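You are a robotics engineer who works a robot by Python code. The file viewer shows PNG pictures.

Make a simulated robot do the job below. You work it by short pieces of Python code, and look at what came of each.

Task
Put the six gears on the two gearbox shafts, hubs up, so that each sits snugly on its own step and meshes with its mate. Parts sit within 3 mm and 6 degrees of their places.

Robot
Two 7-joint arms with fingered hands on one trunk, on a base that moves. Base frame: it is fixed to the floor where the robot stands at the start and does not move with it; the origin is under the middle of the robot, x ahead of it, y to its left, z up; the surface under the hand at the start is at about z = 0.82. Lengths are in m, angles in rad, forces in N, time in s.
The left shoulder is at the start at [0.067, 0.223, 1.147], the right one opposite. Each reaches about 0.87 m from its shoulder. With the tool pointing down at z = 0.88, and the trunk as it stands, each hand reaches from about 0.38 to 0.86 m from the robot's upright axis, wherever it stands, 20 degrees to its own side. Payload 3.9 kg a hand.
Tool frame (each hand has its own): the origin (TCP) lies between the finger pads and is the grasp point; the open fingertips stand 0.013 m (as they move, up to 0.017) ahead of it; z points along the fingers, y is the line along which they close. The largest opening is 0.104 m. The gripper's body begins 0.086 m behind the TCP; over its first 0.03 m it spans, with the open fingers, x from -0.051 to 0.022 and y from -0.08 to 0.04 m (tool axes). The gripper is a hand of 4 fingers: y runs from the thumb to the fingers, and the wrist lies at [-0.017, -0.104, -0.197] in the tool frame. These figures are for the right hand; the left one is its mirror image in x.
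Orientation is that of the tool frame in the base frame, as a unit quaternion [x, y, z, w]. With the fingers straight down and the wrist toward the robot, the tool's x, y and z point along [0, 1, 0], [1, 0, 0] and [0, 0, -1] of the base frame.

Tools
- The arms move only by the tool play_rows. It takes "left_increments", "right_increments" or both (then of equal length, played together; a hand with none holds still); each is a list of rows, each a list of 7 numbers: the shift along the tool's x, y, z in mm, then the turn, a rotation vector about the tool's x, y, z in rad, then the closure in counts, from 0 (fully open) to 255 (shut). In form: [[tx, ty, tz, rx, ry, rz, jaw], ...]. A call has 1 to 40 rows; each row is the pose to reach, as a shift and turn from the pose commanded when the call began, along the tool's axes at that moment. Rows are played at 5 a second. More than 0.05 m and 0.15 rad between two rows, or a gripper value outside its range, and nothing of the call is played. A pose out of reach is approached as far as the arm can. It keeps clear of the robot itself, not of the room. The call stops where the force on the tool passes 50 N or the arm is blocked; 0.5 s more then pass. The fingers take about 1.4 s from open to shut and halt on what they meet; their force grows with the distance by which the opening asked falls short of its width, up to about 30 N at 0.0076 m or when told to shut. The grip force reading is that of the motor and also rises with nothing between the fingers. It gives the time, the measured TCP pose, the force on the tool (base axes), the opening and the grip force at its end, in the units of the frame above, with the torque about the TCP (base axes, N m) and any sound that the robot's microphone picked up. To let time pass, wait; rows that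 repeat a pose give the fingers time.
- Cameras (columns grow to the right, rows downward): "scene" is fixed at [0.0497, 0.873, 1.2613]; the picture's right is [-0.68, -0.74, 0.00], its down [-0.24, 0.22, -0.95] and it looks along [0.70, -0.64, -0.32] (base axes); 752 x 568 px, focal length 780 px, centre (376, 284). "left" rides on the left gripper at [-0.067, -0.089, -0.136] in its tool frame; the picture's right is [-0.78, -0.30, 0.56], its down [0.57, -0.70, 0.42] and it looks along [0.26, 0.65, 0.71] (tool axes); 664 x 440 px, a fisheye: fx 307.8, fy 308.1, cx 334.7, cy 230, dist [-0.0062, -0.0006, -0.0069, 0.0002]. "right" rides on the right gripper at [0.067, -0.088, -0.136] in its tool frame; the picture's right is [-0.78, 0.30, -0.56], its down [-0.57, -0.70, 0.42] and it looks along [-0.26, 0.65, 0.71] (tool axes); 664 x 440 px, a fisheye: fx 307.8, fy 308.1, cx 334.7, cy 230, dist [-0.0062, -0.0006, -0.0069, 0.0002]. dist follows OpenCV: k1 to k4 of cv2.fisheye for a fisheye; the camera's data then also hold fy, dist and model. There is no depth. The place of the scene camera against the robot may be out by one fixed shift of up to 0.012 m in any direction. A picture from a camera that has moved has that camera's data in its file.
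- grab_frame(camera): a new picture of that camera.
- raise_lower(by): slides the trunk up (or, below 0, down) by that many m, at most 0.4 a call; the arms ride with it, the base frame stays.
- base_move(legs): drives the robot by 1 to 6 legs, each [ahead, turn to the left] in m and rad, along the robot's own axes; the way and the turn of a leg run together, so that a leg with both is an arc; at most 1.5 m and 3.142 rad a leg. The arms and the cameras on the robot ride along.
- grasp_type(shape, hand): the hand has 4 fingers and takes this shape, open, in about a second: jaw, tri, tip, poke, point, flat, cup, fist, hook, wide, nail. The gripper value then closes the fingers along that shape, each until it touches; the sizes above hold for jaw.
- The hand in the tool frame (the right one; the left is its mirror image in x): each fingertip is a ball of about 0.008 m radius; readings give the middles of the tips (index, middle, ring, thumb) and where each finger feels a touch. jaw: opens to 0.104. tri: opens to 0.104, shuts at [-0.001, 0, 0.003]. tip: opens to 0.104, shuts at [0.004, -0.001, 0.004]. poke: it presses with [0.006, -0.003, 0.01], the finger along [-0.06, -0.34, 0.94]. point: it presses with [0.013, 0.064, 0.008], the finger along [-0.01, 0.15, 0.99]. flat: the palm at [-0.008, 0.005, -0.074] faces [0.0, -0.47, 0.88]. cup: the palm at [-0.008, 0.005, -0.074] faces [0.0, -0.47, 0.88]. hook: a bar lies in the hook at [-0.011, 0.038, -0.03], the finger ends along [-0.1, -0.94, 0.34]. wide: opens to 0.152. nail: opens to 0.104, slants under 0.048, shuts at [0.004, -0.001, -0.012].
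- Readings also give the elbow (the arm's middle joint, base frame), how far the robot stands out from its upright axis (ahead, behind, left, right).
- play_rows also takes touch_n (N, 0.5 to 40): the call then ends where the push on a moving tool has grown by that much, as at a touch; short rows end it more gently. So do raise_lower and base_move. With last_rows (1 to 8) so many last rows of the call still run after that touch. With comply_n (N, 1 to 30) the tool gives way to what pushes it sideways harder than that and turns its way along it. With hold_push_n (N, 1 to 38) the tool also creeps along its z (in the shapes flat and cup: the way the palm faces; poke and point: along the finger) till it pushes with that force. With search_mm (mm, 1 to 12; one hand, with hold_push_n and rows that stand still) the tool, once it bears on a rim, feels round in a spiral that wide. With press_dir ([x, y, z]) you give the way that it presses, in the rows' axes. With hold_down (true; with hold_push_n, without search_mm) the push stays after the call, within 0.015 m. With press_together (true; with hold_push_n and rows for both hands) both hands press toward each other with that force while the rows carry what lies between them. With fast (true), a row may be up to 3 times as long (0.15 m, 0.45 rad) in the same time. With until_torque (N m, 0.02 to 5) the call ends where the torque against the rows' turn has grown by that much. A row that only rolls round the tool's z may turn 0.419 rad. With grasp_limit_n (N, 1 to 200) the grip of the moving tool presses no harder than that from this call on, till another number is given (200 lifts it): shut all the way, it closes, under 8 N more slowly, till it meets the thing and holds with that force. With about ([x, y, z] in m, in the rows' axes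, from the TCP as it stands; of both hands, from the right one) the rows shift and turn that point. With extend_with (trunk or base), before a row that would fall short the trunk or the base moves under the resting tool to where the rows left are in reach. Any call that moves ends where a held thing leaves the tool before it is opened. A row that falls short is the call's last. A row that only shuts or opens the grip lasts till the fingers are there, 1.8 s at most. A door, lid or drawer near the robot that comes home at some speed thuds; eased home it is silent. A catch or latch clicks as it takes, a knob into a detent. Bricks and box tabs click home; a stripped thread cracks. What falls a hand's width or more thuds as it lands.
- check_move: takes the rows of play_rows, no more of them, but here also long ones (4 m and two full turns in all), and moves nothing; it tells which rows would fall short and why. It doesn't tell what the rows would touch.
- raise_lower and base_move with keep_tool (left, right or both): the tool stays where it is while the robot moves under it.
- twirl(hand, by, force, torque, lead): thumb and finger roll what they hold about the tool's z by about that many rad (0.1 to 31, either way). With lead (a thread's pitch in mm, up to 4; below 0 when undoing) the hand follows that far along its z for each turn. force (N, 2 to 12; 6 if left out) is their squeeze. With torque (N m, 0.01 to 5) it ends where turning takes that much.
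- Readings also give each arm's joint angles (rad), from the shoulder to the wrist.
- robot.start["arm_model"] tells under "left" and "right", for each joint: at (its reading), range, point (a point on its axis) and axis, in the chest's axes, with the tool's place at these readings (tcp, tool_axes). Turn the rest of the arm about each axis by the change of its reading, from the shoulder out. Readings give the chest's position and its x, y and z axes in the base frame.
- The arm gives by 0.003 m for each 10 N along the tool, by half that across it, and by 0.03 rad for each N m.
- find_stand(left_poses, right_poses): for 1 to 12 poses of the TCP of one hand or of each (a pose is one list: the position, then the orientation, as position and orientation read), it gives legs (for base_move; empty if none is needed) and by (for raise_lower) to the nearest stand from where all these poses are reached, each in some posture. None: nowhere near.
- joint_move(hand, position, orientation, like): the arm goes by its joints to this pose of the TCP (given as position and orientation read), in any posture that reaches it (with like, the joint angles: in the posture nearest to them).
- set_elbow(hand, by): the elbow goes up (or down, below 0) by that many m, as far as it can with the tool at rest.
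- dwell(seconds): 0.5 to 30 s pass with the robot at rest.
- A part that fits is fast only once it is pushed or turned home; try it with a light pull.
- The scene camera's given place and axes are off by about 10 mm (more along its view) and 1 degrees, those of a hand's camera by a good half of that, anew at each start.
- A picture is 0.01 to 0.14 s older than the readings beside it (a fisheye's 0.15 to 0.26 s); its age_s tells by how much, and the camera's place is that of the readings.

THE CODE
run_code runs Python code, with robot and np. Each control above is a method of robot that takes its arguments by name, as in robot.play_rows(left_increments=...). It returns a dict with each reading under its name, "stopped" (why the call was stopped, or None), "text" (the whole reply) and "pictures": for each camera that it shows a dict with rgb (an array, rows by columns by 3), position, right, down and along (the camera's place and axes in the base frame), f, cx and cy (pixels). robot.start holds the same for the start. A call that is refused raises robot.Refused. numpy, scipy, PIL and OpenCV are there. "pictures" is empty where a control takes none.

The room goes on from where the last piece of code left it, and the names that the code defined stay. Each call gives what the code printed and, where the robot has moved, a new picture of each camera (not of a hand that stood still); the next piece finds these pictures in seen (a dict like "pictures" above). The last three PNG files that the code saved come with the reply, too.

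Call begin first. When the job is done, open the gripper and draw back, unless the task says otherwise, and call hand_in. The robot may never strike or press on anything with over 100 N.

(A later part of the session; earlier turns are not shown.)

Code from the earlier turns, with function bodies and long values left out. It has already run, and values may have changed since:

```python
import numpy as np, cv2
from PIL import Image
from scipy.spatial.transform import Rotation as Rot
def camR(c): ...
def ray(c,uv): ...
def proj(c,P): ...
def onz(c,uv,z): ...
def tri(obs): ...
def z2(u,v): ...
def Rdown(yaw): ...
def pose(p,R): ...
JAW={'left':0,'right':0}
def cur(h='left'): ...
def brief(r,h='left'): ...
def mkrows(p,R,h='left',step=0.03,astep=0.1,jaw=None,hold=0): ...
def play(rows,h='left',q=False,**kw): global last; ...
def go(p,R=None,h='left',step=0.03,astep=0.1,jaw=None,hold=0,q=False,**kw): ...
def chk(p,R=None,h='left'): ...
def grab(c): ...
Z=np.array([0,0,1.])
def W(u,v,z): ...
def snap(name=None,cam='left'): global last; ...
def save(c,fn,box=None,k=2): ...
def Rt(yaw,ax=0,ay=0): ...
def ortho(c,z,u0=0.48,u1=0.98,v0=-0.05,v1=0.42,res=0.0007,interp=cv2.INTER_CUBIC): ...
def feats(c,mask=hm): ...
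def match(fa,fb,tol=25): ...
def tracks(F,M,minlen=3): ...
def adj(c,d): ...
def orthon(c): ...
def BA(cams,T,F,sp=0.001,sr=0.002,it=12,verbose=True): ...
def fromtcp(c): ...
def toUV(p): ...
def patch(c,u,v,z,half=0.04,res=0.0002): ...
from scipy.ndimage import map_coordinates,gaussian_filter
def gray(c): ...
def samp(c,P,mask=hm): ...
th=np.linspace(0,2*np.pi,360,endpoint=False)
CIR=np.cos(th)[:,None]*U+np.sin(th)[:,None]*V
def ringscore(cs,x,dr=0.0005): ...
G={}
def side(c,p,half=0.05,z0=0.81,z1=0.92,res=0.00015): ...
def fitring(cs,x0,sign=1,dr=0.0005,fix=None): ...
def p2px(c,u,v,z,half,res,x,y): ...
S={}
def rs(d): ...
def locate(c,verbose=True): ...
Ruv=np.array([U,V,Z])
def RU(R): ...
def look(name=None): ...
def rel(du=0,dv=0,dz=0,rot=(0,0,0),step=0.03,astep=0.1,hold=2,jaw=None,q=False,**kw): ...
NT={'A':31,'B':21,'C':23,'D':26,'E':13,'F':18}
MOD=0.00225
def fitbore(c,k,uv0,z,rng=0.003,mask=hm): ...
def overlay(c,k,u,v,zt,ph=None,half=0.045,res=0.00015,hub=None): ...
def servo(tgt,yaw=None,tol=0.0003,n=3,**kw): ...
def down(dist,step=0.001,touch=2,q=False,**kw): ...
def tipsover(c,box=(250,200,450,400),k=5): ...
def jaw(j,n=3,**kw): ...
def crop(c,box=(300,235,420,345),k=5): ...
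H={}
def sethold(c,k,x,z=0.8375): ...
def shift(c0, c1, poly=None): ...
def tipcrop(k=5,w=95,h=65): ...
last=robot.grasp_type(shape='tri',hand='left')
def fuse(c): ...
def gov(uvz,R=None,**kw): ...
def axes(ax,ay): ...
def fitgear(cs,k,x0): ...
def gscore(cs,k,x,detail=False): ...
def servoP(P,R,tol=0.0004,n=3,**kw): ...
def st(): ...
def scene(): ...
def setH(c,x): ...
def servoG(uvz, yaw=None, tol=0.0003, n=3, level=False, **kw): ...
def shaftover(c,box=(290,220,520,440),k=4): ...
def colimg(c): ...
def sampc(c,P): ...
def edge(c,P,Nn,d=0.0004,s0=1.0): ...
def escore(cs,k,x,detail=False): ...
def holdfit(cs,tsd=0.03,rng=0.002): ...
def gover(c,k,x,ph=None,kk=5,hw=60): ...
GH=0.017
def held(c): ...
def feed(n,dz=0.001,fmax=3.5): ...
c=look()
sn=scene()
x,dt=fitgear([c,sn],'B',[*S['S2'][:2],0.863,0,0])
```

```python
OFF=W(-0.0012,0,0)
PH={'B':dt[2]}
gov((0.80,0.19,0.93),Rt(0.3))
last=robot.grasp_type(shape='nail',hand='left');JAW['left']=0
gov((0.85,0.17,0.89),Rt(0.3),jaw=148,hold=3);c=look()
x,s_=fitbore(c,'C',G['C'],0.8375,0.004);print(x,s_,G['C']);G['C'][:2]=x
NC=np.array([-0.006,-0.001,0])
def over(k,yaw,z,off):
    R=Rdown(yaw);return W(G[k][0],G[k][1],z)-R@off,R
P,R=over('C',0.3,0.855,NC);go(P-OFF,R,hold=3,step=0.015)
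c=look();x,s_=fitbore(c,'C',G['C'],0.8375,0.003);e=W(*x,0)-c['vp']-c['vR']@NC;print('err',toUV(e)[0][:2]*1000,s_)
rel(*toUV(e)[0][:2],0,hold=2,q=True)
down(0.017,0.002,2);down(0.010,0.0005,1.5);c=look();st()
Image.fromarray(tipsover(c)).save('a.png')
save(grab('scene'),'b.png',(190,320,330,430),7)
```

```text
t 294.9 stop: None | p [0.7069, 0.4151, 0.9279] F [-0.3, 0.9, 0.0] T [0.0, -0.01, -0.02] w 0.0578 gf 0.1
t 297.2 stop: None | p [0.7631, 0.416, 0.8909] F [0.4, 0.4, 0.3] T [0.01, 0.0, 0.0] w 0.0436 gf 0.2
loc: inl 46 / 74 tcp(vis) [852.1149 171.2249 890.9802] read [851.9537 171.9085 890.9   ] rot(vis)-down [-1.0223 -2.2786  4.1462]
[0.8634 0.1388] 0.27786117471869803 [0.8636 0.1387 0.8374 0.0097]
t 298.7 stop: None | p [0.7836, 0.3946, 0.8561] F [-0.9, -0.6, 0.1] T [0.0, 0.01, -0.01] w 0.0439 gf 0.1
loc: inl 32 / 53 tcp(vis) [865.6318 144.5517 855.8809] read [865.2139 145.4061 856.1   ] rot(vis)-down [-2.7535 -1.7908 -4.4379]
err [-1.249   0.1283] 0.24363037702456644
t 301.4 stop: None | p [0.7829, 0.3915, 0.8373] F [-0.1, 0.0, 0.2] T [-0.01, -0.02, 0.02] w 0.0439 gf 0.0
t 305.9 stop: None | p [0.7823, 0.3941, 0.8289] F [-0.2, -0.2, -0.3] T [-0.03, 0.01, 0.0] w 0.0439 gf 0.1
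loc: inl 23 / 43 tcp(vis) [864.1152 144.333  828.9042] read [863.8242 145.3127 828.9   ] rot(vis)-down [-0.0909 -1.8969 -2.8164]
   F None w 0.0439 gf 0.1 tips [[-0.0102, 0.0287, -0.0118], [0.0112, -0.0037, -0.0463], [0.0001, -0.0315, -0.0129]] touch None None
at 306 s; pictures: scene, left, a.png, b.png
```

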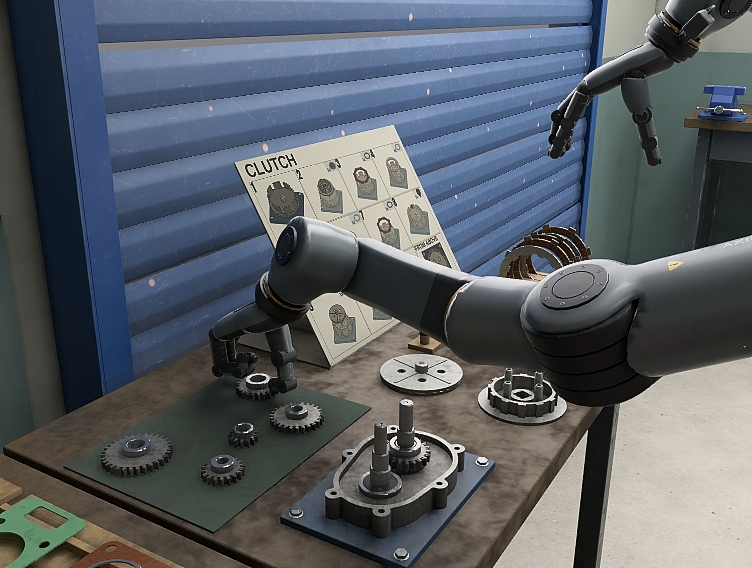

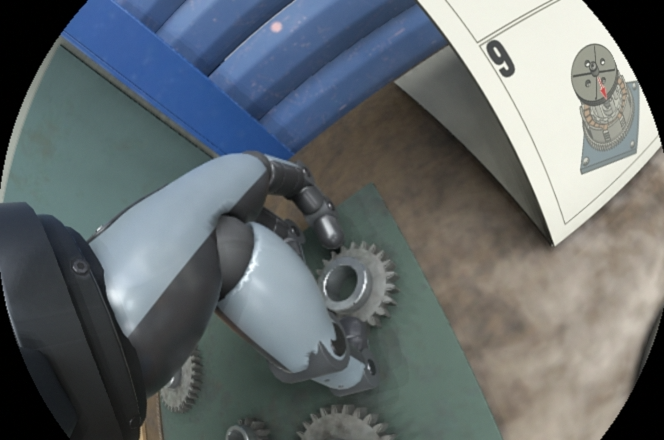

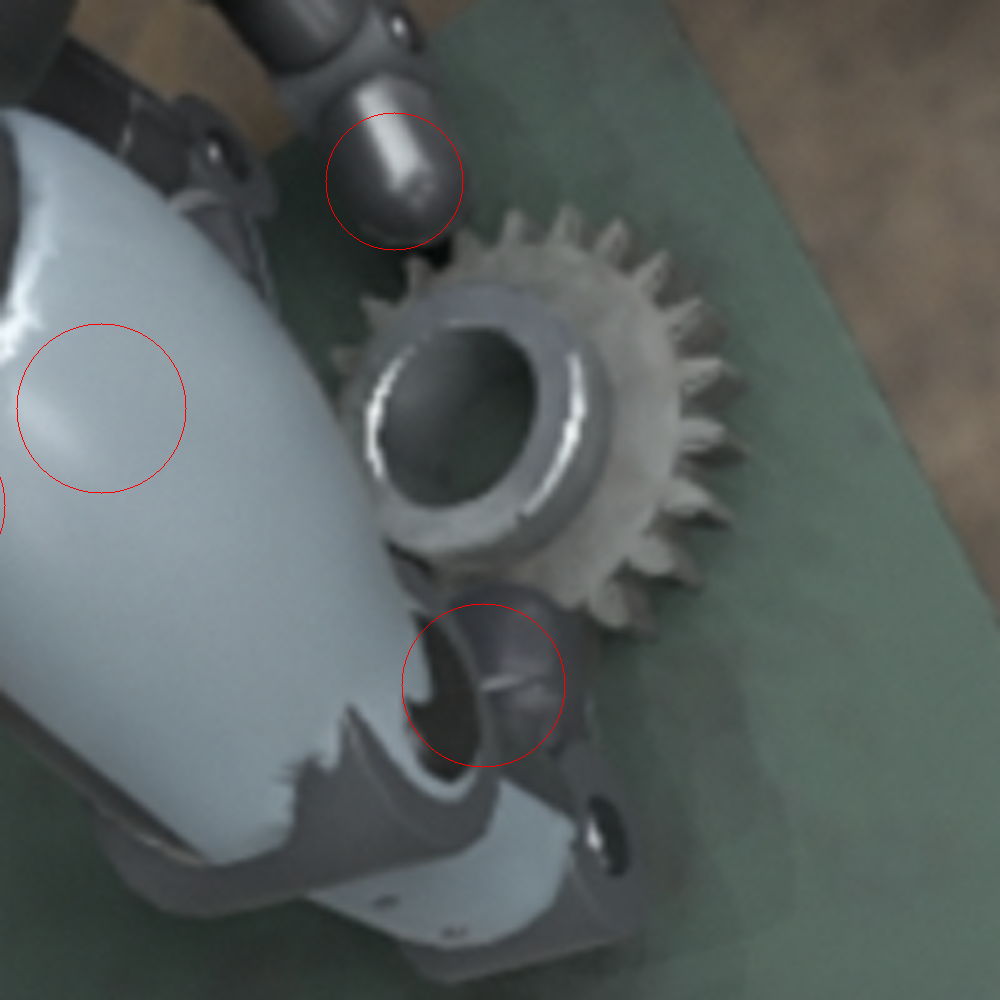

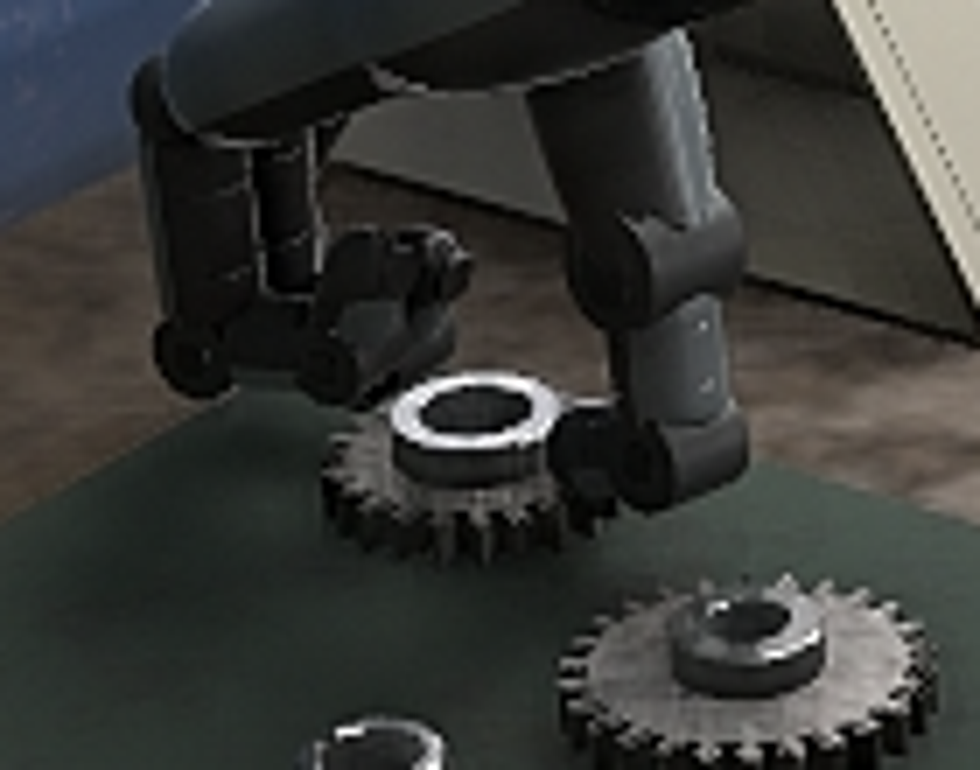

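```python
down(0.004,0.0004,1.5);c=look();st()
jaw(255,n=6,grasp_limit_n=5,hold_push_n=2.5);c0=look();st()
x,s_=fitbore(c0,'C',G['C'],0.8375,0.004);print(x,s_)
H.clear();H['k']='C';setH(c0,np.r_[x,0.8375,0,0])
ims=[crop(c0,(285,225,405,335),4)]
jaw(255,n=4,grasp_limit_n=9);c=look();print('   shift',shift(H['ref'],c));ims.append(crop(c,(285,225,405,335),4))
for i in range(2):
    rel(0,0,0.003,step=0.001,hold=6,q=True);st();c=look();print('   shift',shift(H['ref'],c));ims.append(crop(c,(285,225,405,335),4))
Image.fromarray(np.hstack(ims)).save('a.png')
save(grab('scene'),'b.png',(190,320,330,430),7)
```

```text
t 307.5 stop: stopped in row 5 (left hand): the force on the tool changed by as much as was asked; the commanded pose now lies on the row's line, as far along as the tool got | p [0.7834, 0.3945, 0.8277] F [-0.6, -0.3, 0.6] T [-0.01, 0.01, -0.02] w 0.0439 gf 0.0
loc: inl 31 / 53 tcp(vis) [864.752  144.3011 827.9437] read [864.9933 145.3697 827.7   ] rot(vis)-down [-1.4168 -3.0646 -3.3751]
   F None w 0.0439 gf 0.0 tips [[-0.0102, 0.0287, -0.0118], [0.0112, -0.0037, -0.0463], [0.0001, -0.0315, -0.0129]] touch [[-0.0098, 0.0243, -0.0044], None, None, None] stopped in row 5 (left hand): the force on the tool changed by as much as was asked; the commanded pose now lies on the row's line, as far along as the tool got
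t 309.6 stop: None | p [0.783, 0.3924, 0.8289] F [-2.5, -0.7, 1.9] T [-0.05, 0.04, 0.02] w 0.0312 gf 5.3
  tips [[-0.0094, 0.0211, -0.0124], [0.011, -0.003, -0.0549], [0.0297, -0.0063, -0.0625], [-0.0003, -0.0272, -0.0118]] touch [[-0.0084, 0.0156, -0.0114], None, None, [-0.0027, -0.0226, -0.0043]] mF [-2.52, -0.59, 2.73]
loc: inl 23 / 51 tcp(vis) [863.544  143.8371 828.2271] read [863.9906 143.4817 828.9   ] rot(vis)-down [-0.8926 -0.9025 -3.8954]
   F [-2.52, -0.59, 2.73] w 0.0312 gf 5.3 tips [[-0.0094, 0.0211, -0.0124], [0.011, -0.003, -0.0549], [-0.0003, -0.0272, -0.0118]] touch [[-0.0084, 0.0156, -0.0114], None, None, [-0.0027, -0.0226, -0.0043]] None
[0.8652 0.1384] 0.13913438890145463
in hand [-5.444   1.681  -9.2666] [  -0.8908    0.9043 -999.9992]
t 310.5 stop: None | p [0.783, 0.3927, 0.8292] F [-2.6, -1.1, 2.6] T [-0.01, 0.09, 0.02] w 0.0307 gf 9.0
  tips [[-0.0094, 0.0211, -0.0124], [0.0111, -0.0029, -0.0566], [0.0298, -0.005, -0.0637], [-0.0003, -0.0272, -0.0118]] touch [[-0.0066, 0.0159, -0.0088], None, None, [-0.0034, -0.0228, -0.0026]] mF [-2.1, -0.92, 3.04]
loc: inl 24 / 50 tcp(vis) [863.7662 144.1623 828.3931] read [864.0793 143.7683 829.2   ] rot(vis)-down [-0.8158  1.565  -4.3246]
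   shift (array([ 0.21, -0.09]), np.float64(0.97))
   F [0.02, -0.01, -1.24] w 0.0247 gf 4.0 tips [[-0.0089, 0.0182, -0.0121], [0.0111, -0.0029, -0.0566], [0.0003, -0.0234, -0.0127]] touch [[-0.0056, 0.0129, -0.007], None, None, [-0.0019, -0.0168, -0.0079]] None
loc: inl 28 / 48 tcp(vis) [864.3076 144.0103 829.9784] read [863.8449 144.3642 831.1   ] rot(vis)-down [-1.142  -1.1769 -3.8769]
   shift (array([3.47, 5.92]), np.float64(0.88))
   F [-0.13, -0.08, -1.48] w 0.0247 gf 4.1 tips [[-0.0096, 0.0172, -0.0118], [0.0116, -0.0032, -0.0548], [-0.0019, -0.023, -0.0131]] touch [[-0.0052, 0.0132, -0.0044], None, None, [-0.0041, -0.018, -0.0048]] None
loc: inl 30 / 54 tcp(vis) [863.9523 144.0151 833.124 ] read [864.0655 144.4006 833.    ] rot(vis)-down [-0.9035 -0.7274 -3.2074]
   shift (array([-1. , -2.6]), np.float64(0.08))
at 316 s; pictures: scene, left, a.png, b.png
```

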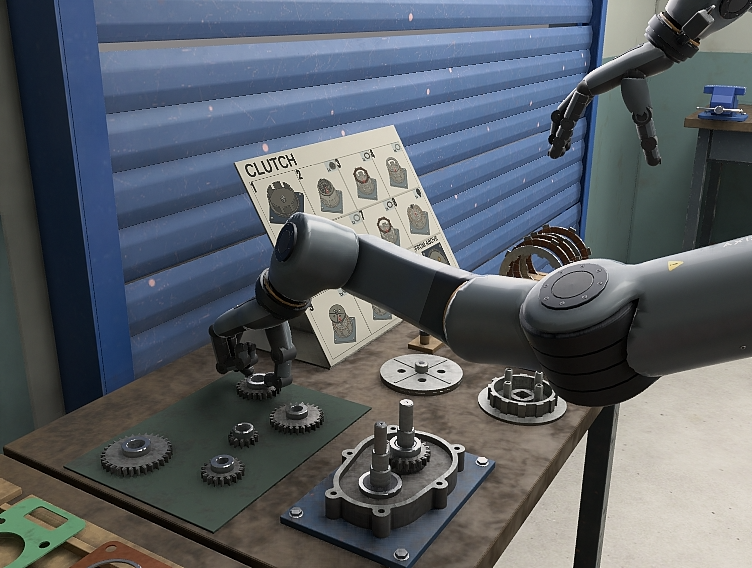

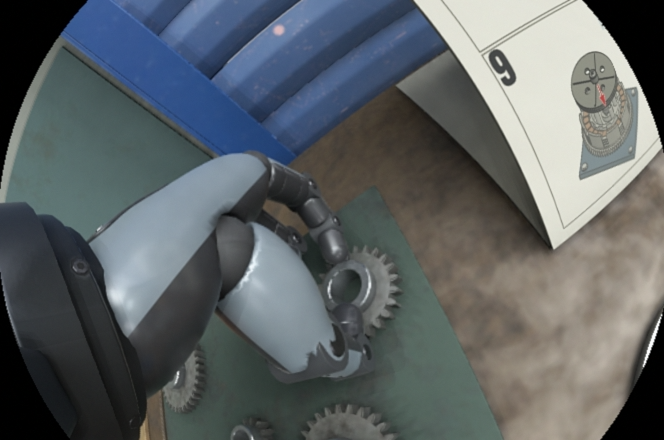

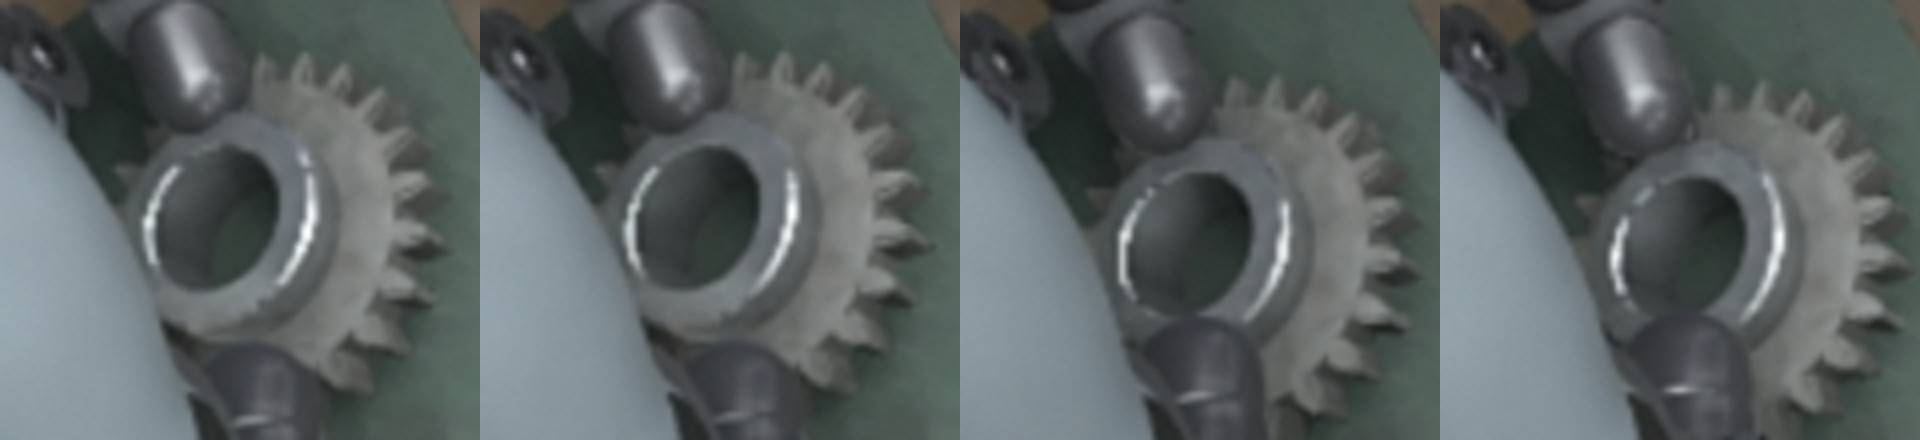

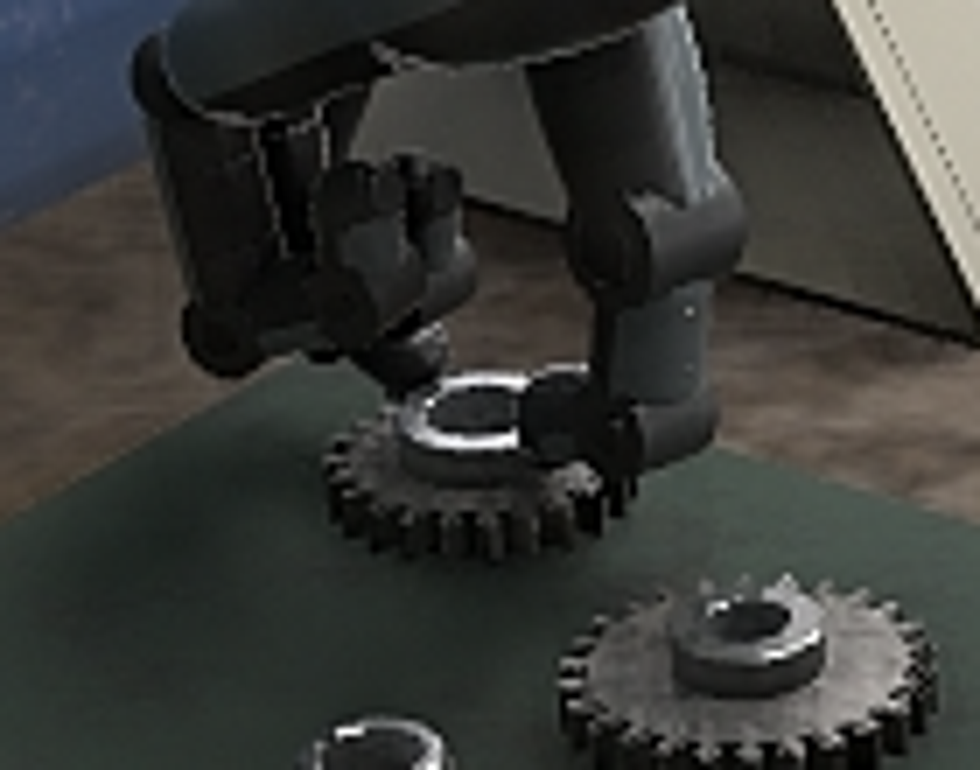

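```python
bx=(285,225,405,335)
H['ref']=c;ims=[crop(c,bx,4)]
down(0.006,0.0005,3);rel(hold=4,q=True);st();c=look()
jaw(255,n=5,grasp_limit_n=9);c=look();x,s_=fitbore(c,'C',G['C'],0.8375,0.004);print(x,s_);setH(c,np.r_[x,0.8375,0,0]);ims.append(crop(c,bx,4))
rel(0,0,0.007,step=0.001,hold=6,q=True);st();c=look();print('   shift',shift(H['ref'],c));ims.append(crop(c,bx,4));c1=c
for i in range(2):
    rel(-0.0,0.04,0,step=0.008,hold=0,q=True);rel(0,-0.04,0,step=0.008,hold=4,q=True);st();c=look();print('   shift',shift(c1,c))
ims.append(crop(c,bx,4))
Image.fromarray(np.hstack(ims)).save('a.png')
save(grab('scene'),'b.png',(190,320,330,430),7)
```

```text
t 317.4 stop: stopped in row 7 (left hand): the force on the tool changed by as much as was asked; the commanded pose now lies on the row's line, as far along as the tool got | p [0.7828, 0.3933, 0.8327] F [-1.1, 0.6, 1.7] T [-0.02, 0.05, -0.01] w 0.0248 gf 6.4
   F [-0.16, -0.33, 0.41] w 0.0253 gf 3.4 tips [[-0.0088, 0.0183, -0.0119], [0.0122, -0.0032, -0.0549], [0.0012, -0.0222, -0.0128]] touch [[-0.0034, 0.0128, -0.0057], None, None, [-0.0032, -0.0176, -0.0053]] None
loc: inl 25 / 43 tcp(vis) [864.2761 143.6527 832.2566] read [864.2634 144.0254 832.5   ] rot(vis)-down [-0.6445 -0.475  -2.2854]
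t 320.3 stop: None | p [0.7827, 0.3931, 0.8329] F [0.9, -1.1, 3.5] T [0.0, 0.06, 0.0] w 0.0239 gf 9.2
  tips [[-0.0088, 0.0183, -0.0119], [0.0111, -0.0029, -0.0579], [0.0295, -0.0051, -0.0642], [0.0012, -0.0222, -0.0128]] touch [[-0.0041, 0.0126, -0.0047], None, None, [-0.0033, -0.0171, -0.0049]] mF [1.05, -0.95, 1.91]
loc: inl 32 / 54 tcp(vis) [863.7593 143.7835 833.1468] read [863.9109 144.2391 832.9   ] rot(vis)-down [-0.8922 -0.3072 -3.5976]
[0.8627 0.1384] 0.14184155761645875
in hand [-5.4229 -1.0868 -4.3487] [  -0.8916    0.3088 -999.9996]
   F [0.14, 0.03, -1.37] w 0.0247 gf 3.8 tips [[-0.0083, 0.0171, -0.0119], [0.0113, -0.0028, -0.0548], [-0.0013, -0.0245, -0.0116]] touch [[-0.0044, 0.0123, -0.0043], None, None, [-0.0035, -0.0197, -0.0038]] None
loc: inl 30 / 60 tcp(vis) [864.3575 144.6649 837.8709] read [863.0057 143.6817 838.4   ] rot(vis)-down [-1.1228 -2.1032 -2.9731]
   shift (array([1.58, 1.76]), np.float64(0.84))
   F [0.21, -0.01, -1.28] w 0.0233 gf 9.2 tips [[-0.0083, 0.0171, -0.0119], [0.0111, -0.0024, -0.0579], [0.0002, -0.0228, -0.0125]] touch [[-0.0041, 0.0131, -0.0054], None, None, [-0.0036, -0.0183, -0.0039]] None
loc: inl 27 / 58 tcp(vis) [864.3155 144.4967 839.743 ] read [864.493  145.1058 839.4   ] rot(vis)-down [-1.3833 -2.373  -3.3854]
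   shift (array([-0.23, -0.82]), np.float64(0.95))
   F [-0.18, 0.11, -1.32] w 0.0233 gf 9.0 tips [[-0.0083, 0.0171, -0.0119], [0.0111, -0.0024, -0.0579], [0.0002, -0.0228, -0.0125]] touch [[-0.0036, 0.0125, -0.005], None, None, [-0.0025, -0.0183, -0.0037]] None
loc: inl 30 / 56 tcp(vis) [864.2559 144.5323 839.3918] read [863.6401 145.0556 840.2   ] rot(vis)-down [-1.4339 -2.0181 -2.683 ]
   shift (array([-0.24, -0.82]), np.float64(0.95))
at 331 s; pictures: scene, left, a.png, b.png
```

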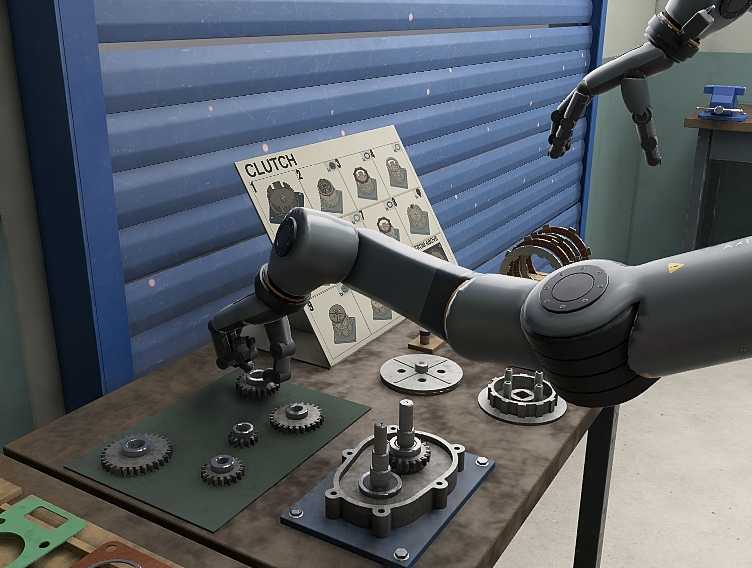

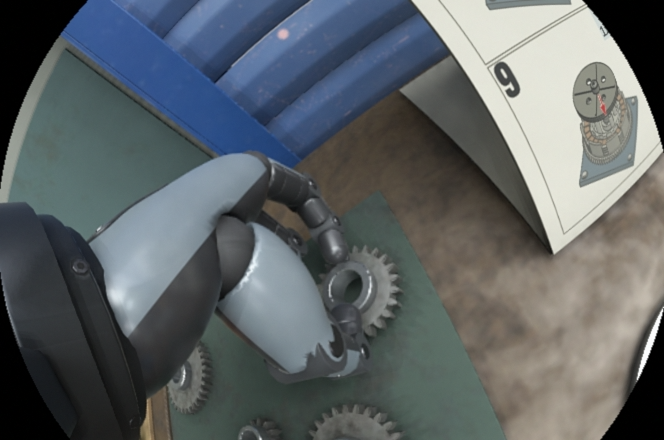

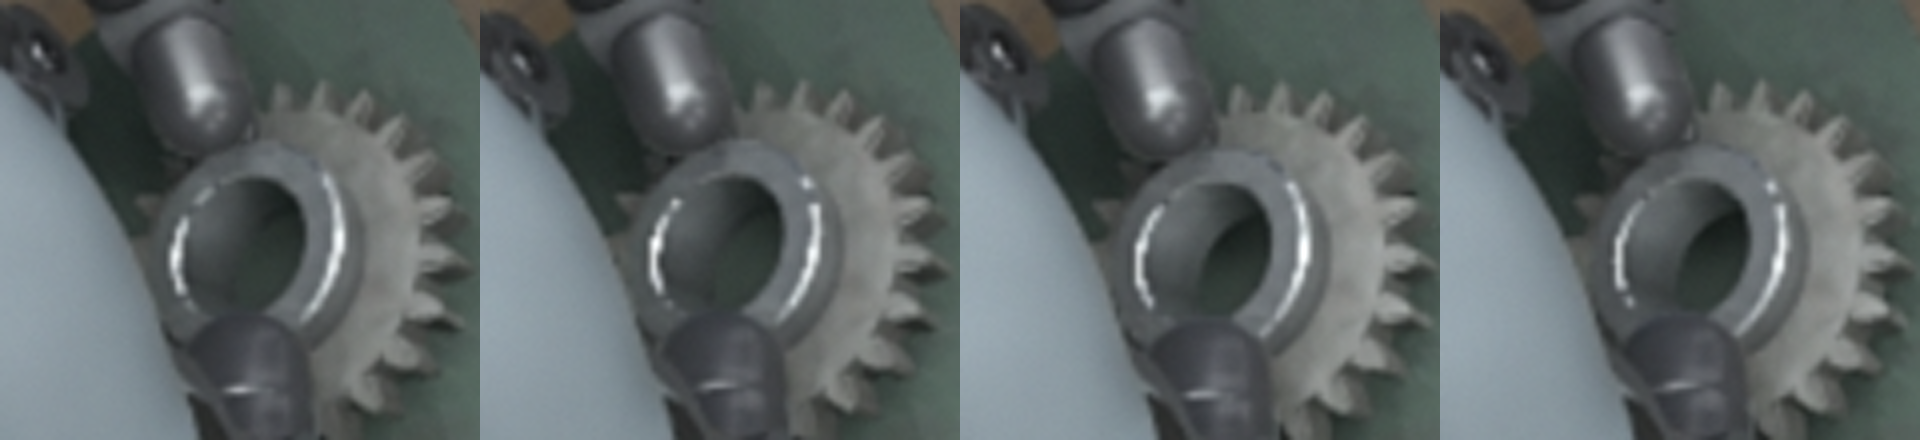

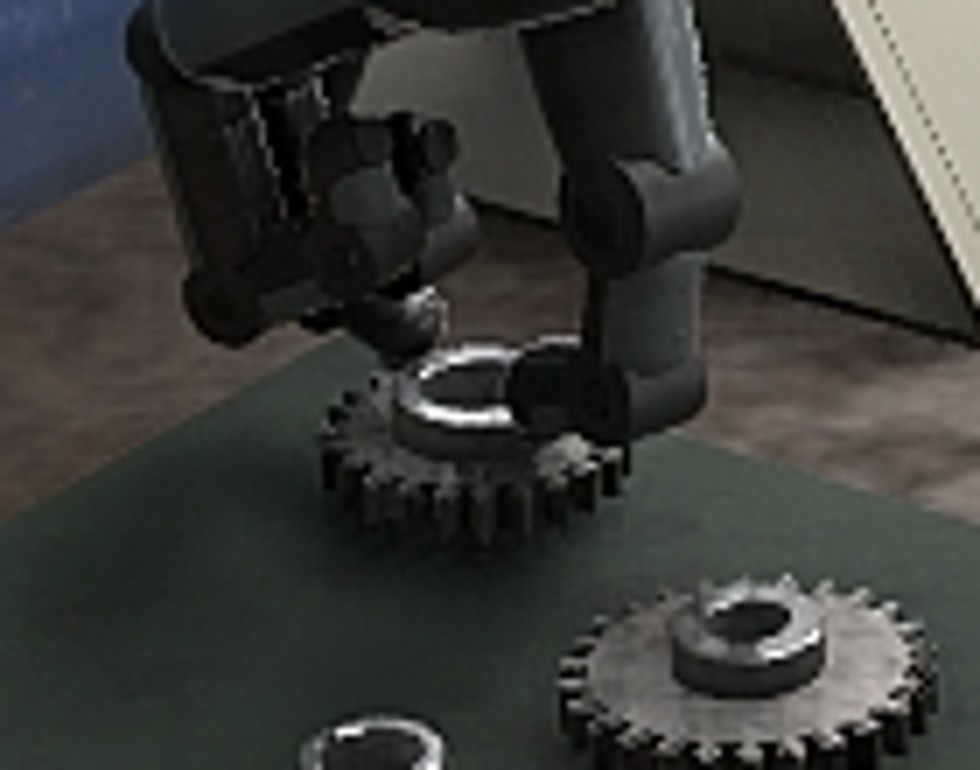

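```python
down(0.009,0.0007,2.0);c=look()
jaw(172,n=4);c=look()
x,s_=fitbore(c,'C',G['C'],0.8375,0.004);G['C'][:2]=x;e=W(*x,0)-c['vp']-c['vR']@np.array([-0.0058,-0.0015,0]);print('err',toUV(e)[0][:2]*1000,s_)
rel(*toUV(e)[0][:2],0,hold=2,q=True)
down(0.008,0.0005,1.5);c=look();st()
jaw(255,n=5,grasp_limit_n=5)
jaw(255,n=5,grasp_limit_n=15);c0=look()
x,s_=fitbore(c0,'C',G['C'],0.8375,0.004);print(x,s_);setH(c0,np.r_[x,0.8375,0,0]);ims=[crop(c0,bx,4)]
for i in range(7):
    rel(0,0,0.001,step=0.0005,hold=5,q=True);st();c=locate(snap(),False);x,s_=fitbore(c,'C',x,0.8375,0.002);print('    z',round(c['vp'][2]*1000,1),x*1000,shift(H['ref'],c))
    if i%2==0 and i>0:ims.append(crop(c,bx,4))
Image.fromarray(np.hstack(ims)).save('a.png')
save(grab('scene'),'b.png',(190,320,330,430),7)
```

```text
t 333.6 stop: stopped in row 10 (left hand): the force on the tool changed by as much as was asked; the commanded pose now lies on the row's line, as far along as the tool got | p [0.7839, 0.3931, 0.8353] F [-0.5, -0.2, -1.0] T [0.03, 0.02, 0.01] w 0.0228 gf 8.8
loc: inl 25 / 56 tcp(vis) [864.4086 144.0751 834.7439] read [865.0573 143.8845 835.3   ] rot(vis)-down [-1.5195  0.1674 -4.1991]
t 335.1 stop: None | p [0.7835, 0.3926, 0.8349] F [-0.1, -0.1, -0.7] T [0.01, 0.01, -0.01] w 0.0341 gf 0.0
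  tips [[-0.0088, 0.0243, -0.0115], [0.0109, -0.0029, -0.0459], [0.0299, -0.0068, -0.0541], [-0.0009, -0.026, -0.0134]] touch None mF [0.25, 0.02, -0.33]
loc: inl 28 / 53 tcp(vis) [863.5812 143.9451 834.5952] read [864.5274 143.525  834.9   ] rot(vis)-down [-0.949  -0.7021 -2.3239]
err [0.7644 0.1145] 0.15377059567081286
t 339.6 stop: stopped in row 16 (left hand): the force on the tool changed by as much as was asked; the commanded pose now lies on the row's line, as far along as the tool got | p [0.7847, 0.3937, 0.8283] F [-1.2, 0.0, 0.5] T [-0.01, 0.0, 0.03] w 0.0344 gf 0.1
loc: inl 26 / 50 tcp(vis) [864.9729 144.2994 827.9389] read [865.9988 144.2213 828.3   ] rot(vis)-down [-2.3887 -2.7278 -3.958 ]
   F None w 0.0344 gf 0.1 tips [[-0.0095, 0.0243, -0.0117], [0.0109, -0.0029, -0.0459], [-0.0009, -0.026, -0.0134]] touch [[-0.0079, 0.0193, -0.0044], None, None, None] stopped in row 16 (left hand): the force on the tool changed by as much as was asked; the commanded pose now lies on the row's line, as far along as the tool got
t 341.1 stop: None | p [0.7844, 0.3935, 0.8282] F [-1.7, -0.4, -0.2] T [0.01, 0.03, 0.01] w 0.0274 gf 3.9
  tips [[-0.0087, 0.0205, -0.0119], [0.0118, -0.0029, -0.0526], [0.0299, -0.0063, -0.0605], [0.0, -0.0221, -0.013]] touch [[-0.0084, 0.0135, -0.0124], None, None, [-0.0016, -0.0156, -0.011]] mF [-0.44, 0.17, 0.37]
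t 342.8 stop: None | p [0.7848, 0.3933, 0.8285] F [-0.3, 0.5, 2.6] T [-0.02, 0.03, 0.02] w 0.0248 gf 14.9
  tips [[-0.0092, 0.0183, -0.0117], [0.0104, -0.0032, -0.0564], [0.0303, -0.0053, -0.0635], [0.0003, -0.0208, -0.0128]] touch [[-0.0057, 0.0142, -0.0091], None, None, [-0.0019, -0.0156, -0.0098]] mF [0.14, -0.05, 0.59]
loc: inl 23 / 43 tcp(vis) [864.8027 143.8007 828.2169] read [865.9762 143.8096 828.5   ] rot(vis)-down [-1.4868 -2.7444 -3.3297]
[0.8647 0.1379] 0.1540423804090215
in hand [-5.938  -0.0101 -9.2744] [  -1.4823    2.7469 -999.9951]
   F [1.05, -0.71, 0.69] w 0.0248 gf 15.1 tips [[-0.0092, 0.0183, -0.0117], [0.0104, -0.0032, -0.0564], [0.0003, -0.0208, -0.0128]] touch [[-0.0063, 0.014, -0.0079], None, None, [-0.0021, -0.0161, -0.0094]] None
    z 828.1 [864.7314 138.1153] (array([-0.04, -0.05]), np.float64(0.98))
   F [-0.04, 0.08, -0.87] w 0.0248 gf 15.4 tips [[-0.0092, 0.0183, -0.0117], [0.0104, -0.0032, -0.0564], [0.0003, -0.0208, -0.0128]] touch [[-0.0061, 0.0147, -0.0095], None, None, [-0.0024, -0.0157, -0.0107]] None
    z 828.7 [865.9468 138.6175] (array([ 0.7 , -0.26]), np.float64(0.96))
   F [-0.08, -0.15, -1.22] w 0.0251 gf 14.8 tips [[-0.0092, 0.0183, -0.0117], [0.0104, -0.0032, -0.0564], [0.0003, -0.0208, -0.0128]] touch [[-0.0062, 0.0141, -0.0089], None, None, [-0.0024, -0.0164, -0.0099]] None
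    z 830.1 [866.0823 138.2619] (array([ 0.85, -0.08]), np.float64(0.93))
   F [0.14, 0.24, -1.77] w 0.0251 gf 14.4 tips [[-0.0092, 0.0183, -0.0117], [0.0104, -0.0032, -0.0564], [0.0003, -0.0208, -0.0128]] touch [[-0.0065, 0.0142, -0.0091], None, None, [-0.0017, -0.0162, -0.0101]] None
    z 831.2 [867.0365 138.5667] (array([ 0.85, -0.08]), np.float64(0.92))
   F [0.16, 0.13, -1.29] w 0.0251 gf 15.2 tips [[-0.0092, 0.0183, -0.0117], [0.0104, -0.0032, -0.0564], [0.0003, -0.0208, -0.0128]] touch [[-0.0064, 0.0138, -0.0092], None, None, [-0.0018, -0.0166, -0.0099]] None
    z 832.3 [867.5495 139.7802] (array([ 0.87, -0.07]), np.float64(0.91))
   F [-0.02, 0.07, -1.46] w 0.0251 gf 15.0 tips [[-0.0092, 0.0183, -0.0117], [0.0104, -0.0032, -0.0564], [0.0003, -0.0208, -0.0128]] touch [[-0.0067, 0.0142, -0.0086], None, None, [-0.0024, -0.0159, -0.0093]] None
    z 833.5 [868.7365 140.1703] (array([0.89, 0.03]), np.float64(0.88))
   F [0.01, -0.22, -1.27] w 0.0251 gf 14.8 tips [[-0.0092, 0.0183, -0.0117], [0.0104, -0.0032, -0.0564], [0.0003, -0.0208, -0.0128]] touch [[-0.0062, 0.0132, -0.0087], None, None, [-0.0019, -0.0154, -0.01]] None
    z 834.5 [868.687  140.1749] (array([ 0.92, -0.06]), np.float64(0.86))
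at 355 s; pictures: scene, left, a.png, b.png
```

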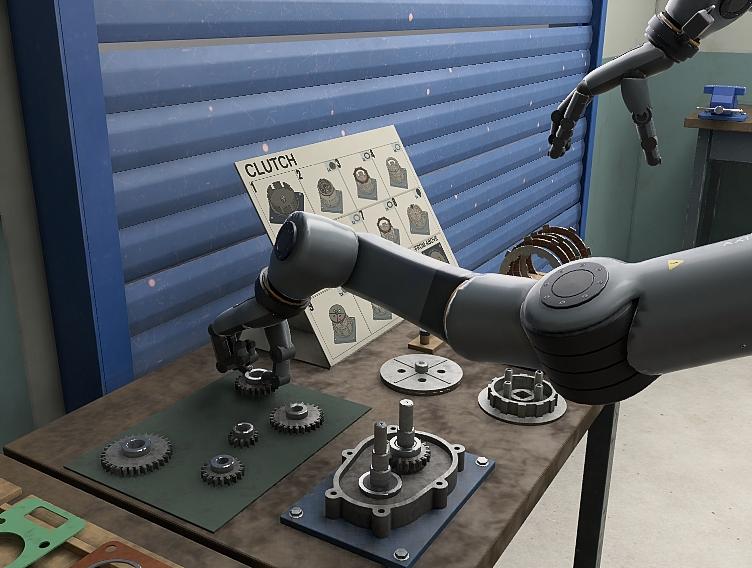

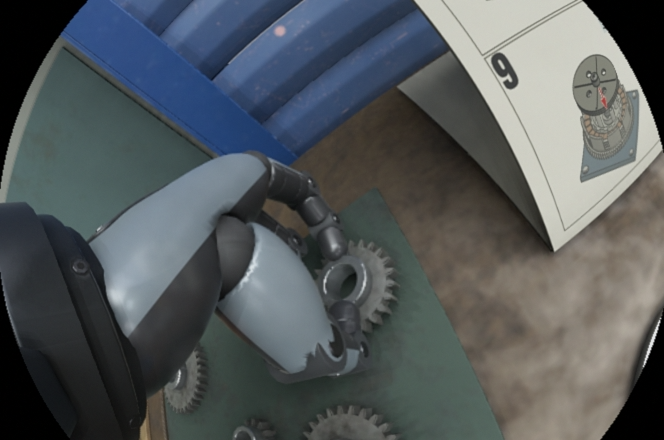

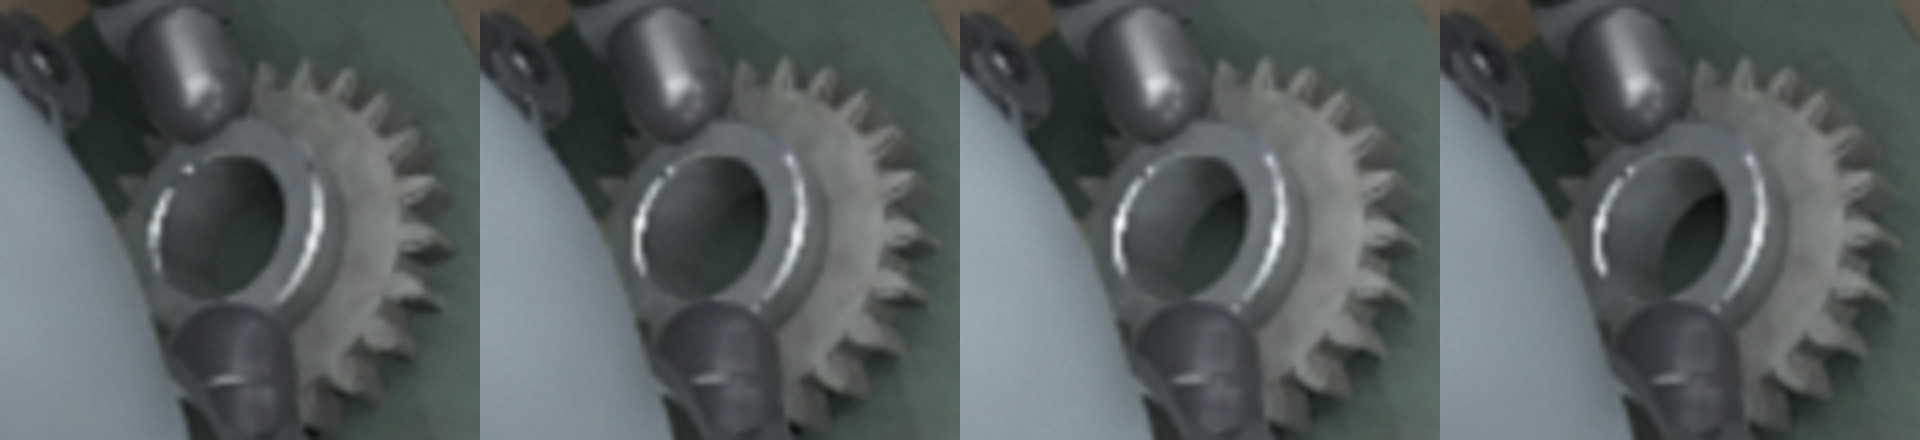

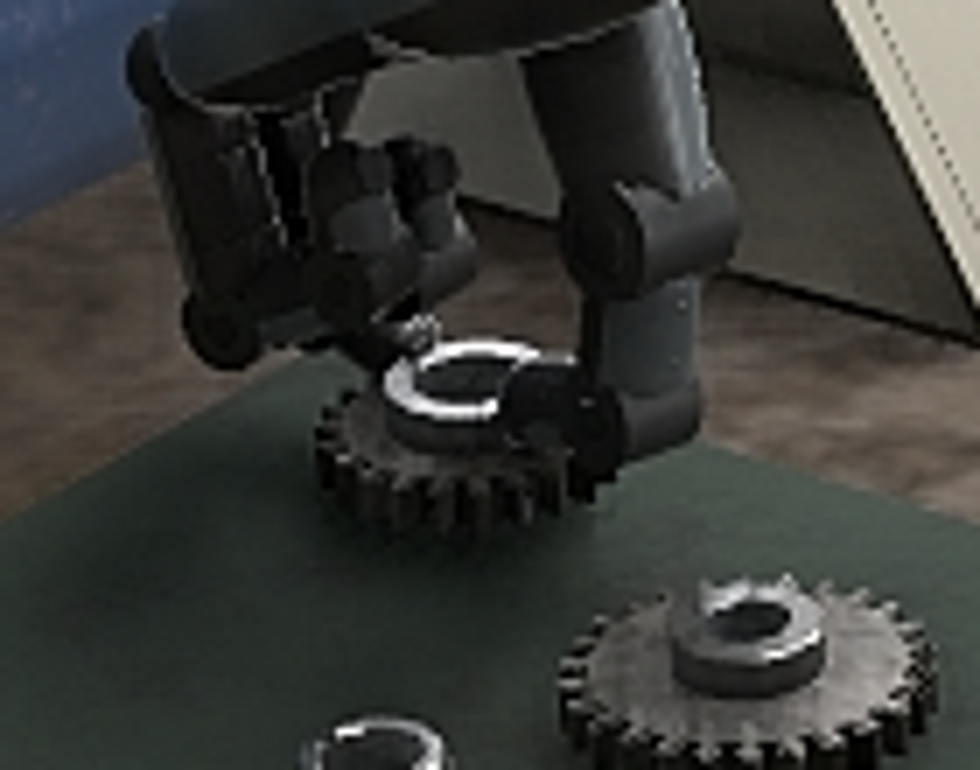

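```python
def phase(c,k,top,a=Z,sector=None):
    # tooth phase (angle from U toward V) on the disc's top face; sector limits the angles used
    R=Rot.align_vectors([a],[Z])[0].as_matrix();cir=CIR@R.T;N=NT[k];rp=MOD*N/2
    g=np.mean([samp(c,top-0.008*a+cir*(rp+d)) for d in (-0.0015,-0.0008,0)],0)
    g=np.log(g+10);w=~np.isnan(g)
    if sector is not None: w&=np.abs((th-sector[0]+np.pi)%(2*np.pi)-np.pi)<sector[1]
    g0=np.where(w,g,0);sg=360/N*0.6
    g=(g0-gaussian_filter(g0,sg,mode='wrap')/np.maximum(gaussian_filter(w*1.,sg,mode='wrap'),1e-3))*w
    sp=np.sum(g*np.exp(-1j*N*th))/max(w.sum(),1)
    return -np.angle(sp)/N,abs(sp)
def yawof(c): y=Ruv@c['vR'][:,1];return np.arctan2(y[1],y[0])
xC_=np.r_[toUV(c0['vp']+c0['vR']@H['p'])[0],0,0]
for sec in ((-0.9,0.35),(-1.6,0.35),(-2.2,0.3),(-1.5,1.0)): print(sec,phase(c0,'C',W(*xC_[:3]),Z,sec))
ph=phase(c0,'C',W(*xC_[:3]),Z,(-1.5,1.0))[0];H['ph']=ph-yawof(c0)
im=gover(c0,'C',xC_,ph)
c1=c
rel(0,0,0.018,step=0.004,hold=0,q=True)
gov((0.80,0.22,0.853),Rt(0.1),step=0.008,astep=0.04,q=True)
gov((0.745,0.26,0.86),Rt(0.3),step=0.008,astep=0.04,hold=4);st();c=look();print(shift(c1,c))
sn=scene();x,dt=holdfit([c,sn])
Image.fromarray(np.hstack([im,gover(c,'C',x,H['ph']+yawof(c)),gover(sn,'C',x,H['ph']+yawof(c))])).save('a.png')
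```

```text
(-0.9, 0.35) (np.float64(0.09584548280455997), np.float64(0.10710091325167265))
(-1.6, 0.35) (np.float64(0.0767300320922943), np.float64(0.11487596434559848))
(-2.2, 0.3) (np.float64(0.07915973470951988), np.float64(0.16794833621920147))
(-1.5, 1.0) (np.float64(0.08229606090496415), np.float64(0.1293256711896474))
t 362.2 stop: None | p [0.6342, 0.4683, 0.8597] F [0.0, -0.3, -1.7] T [0.03, 0.01, 0.01] w 0.0251 gf 14.8
   F [0.01, -0.23, -1.67] w 0.0251 gf 14.8 tips [[-0.0092, 0.0183, -0.0117], [0.0104, -0.0032, -0.0564], [0.0003, -0.0208, -0.0128]] touch [[-0.0055, 0.0138, -0.0081], None, None, [-0.0019, -0.016, -0.0092]] None
loc: inl 59 / 96 tcp(vis) [745.7249 260.1245 858.6786] read [744.2665 259.9652 859.7   ] rot(vis)-down [-2.9309 -4.8547 -3.9948]
(array([0.21, 0.22]), np.float64(0.83))
fit [746.2 254.3 867.2 -31.5 -12.9] [0.56 0.02 0.83 0.  ] [0.163 0.093] pred [745.6 254.2 868. ] [-1. -2.]
at 362 s; pictures: scene, left, a.png
```

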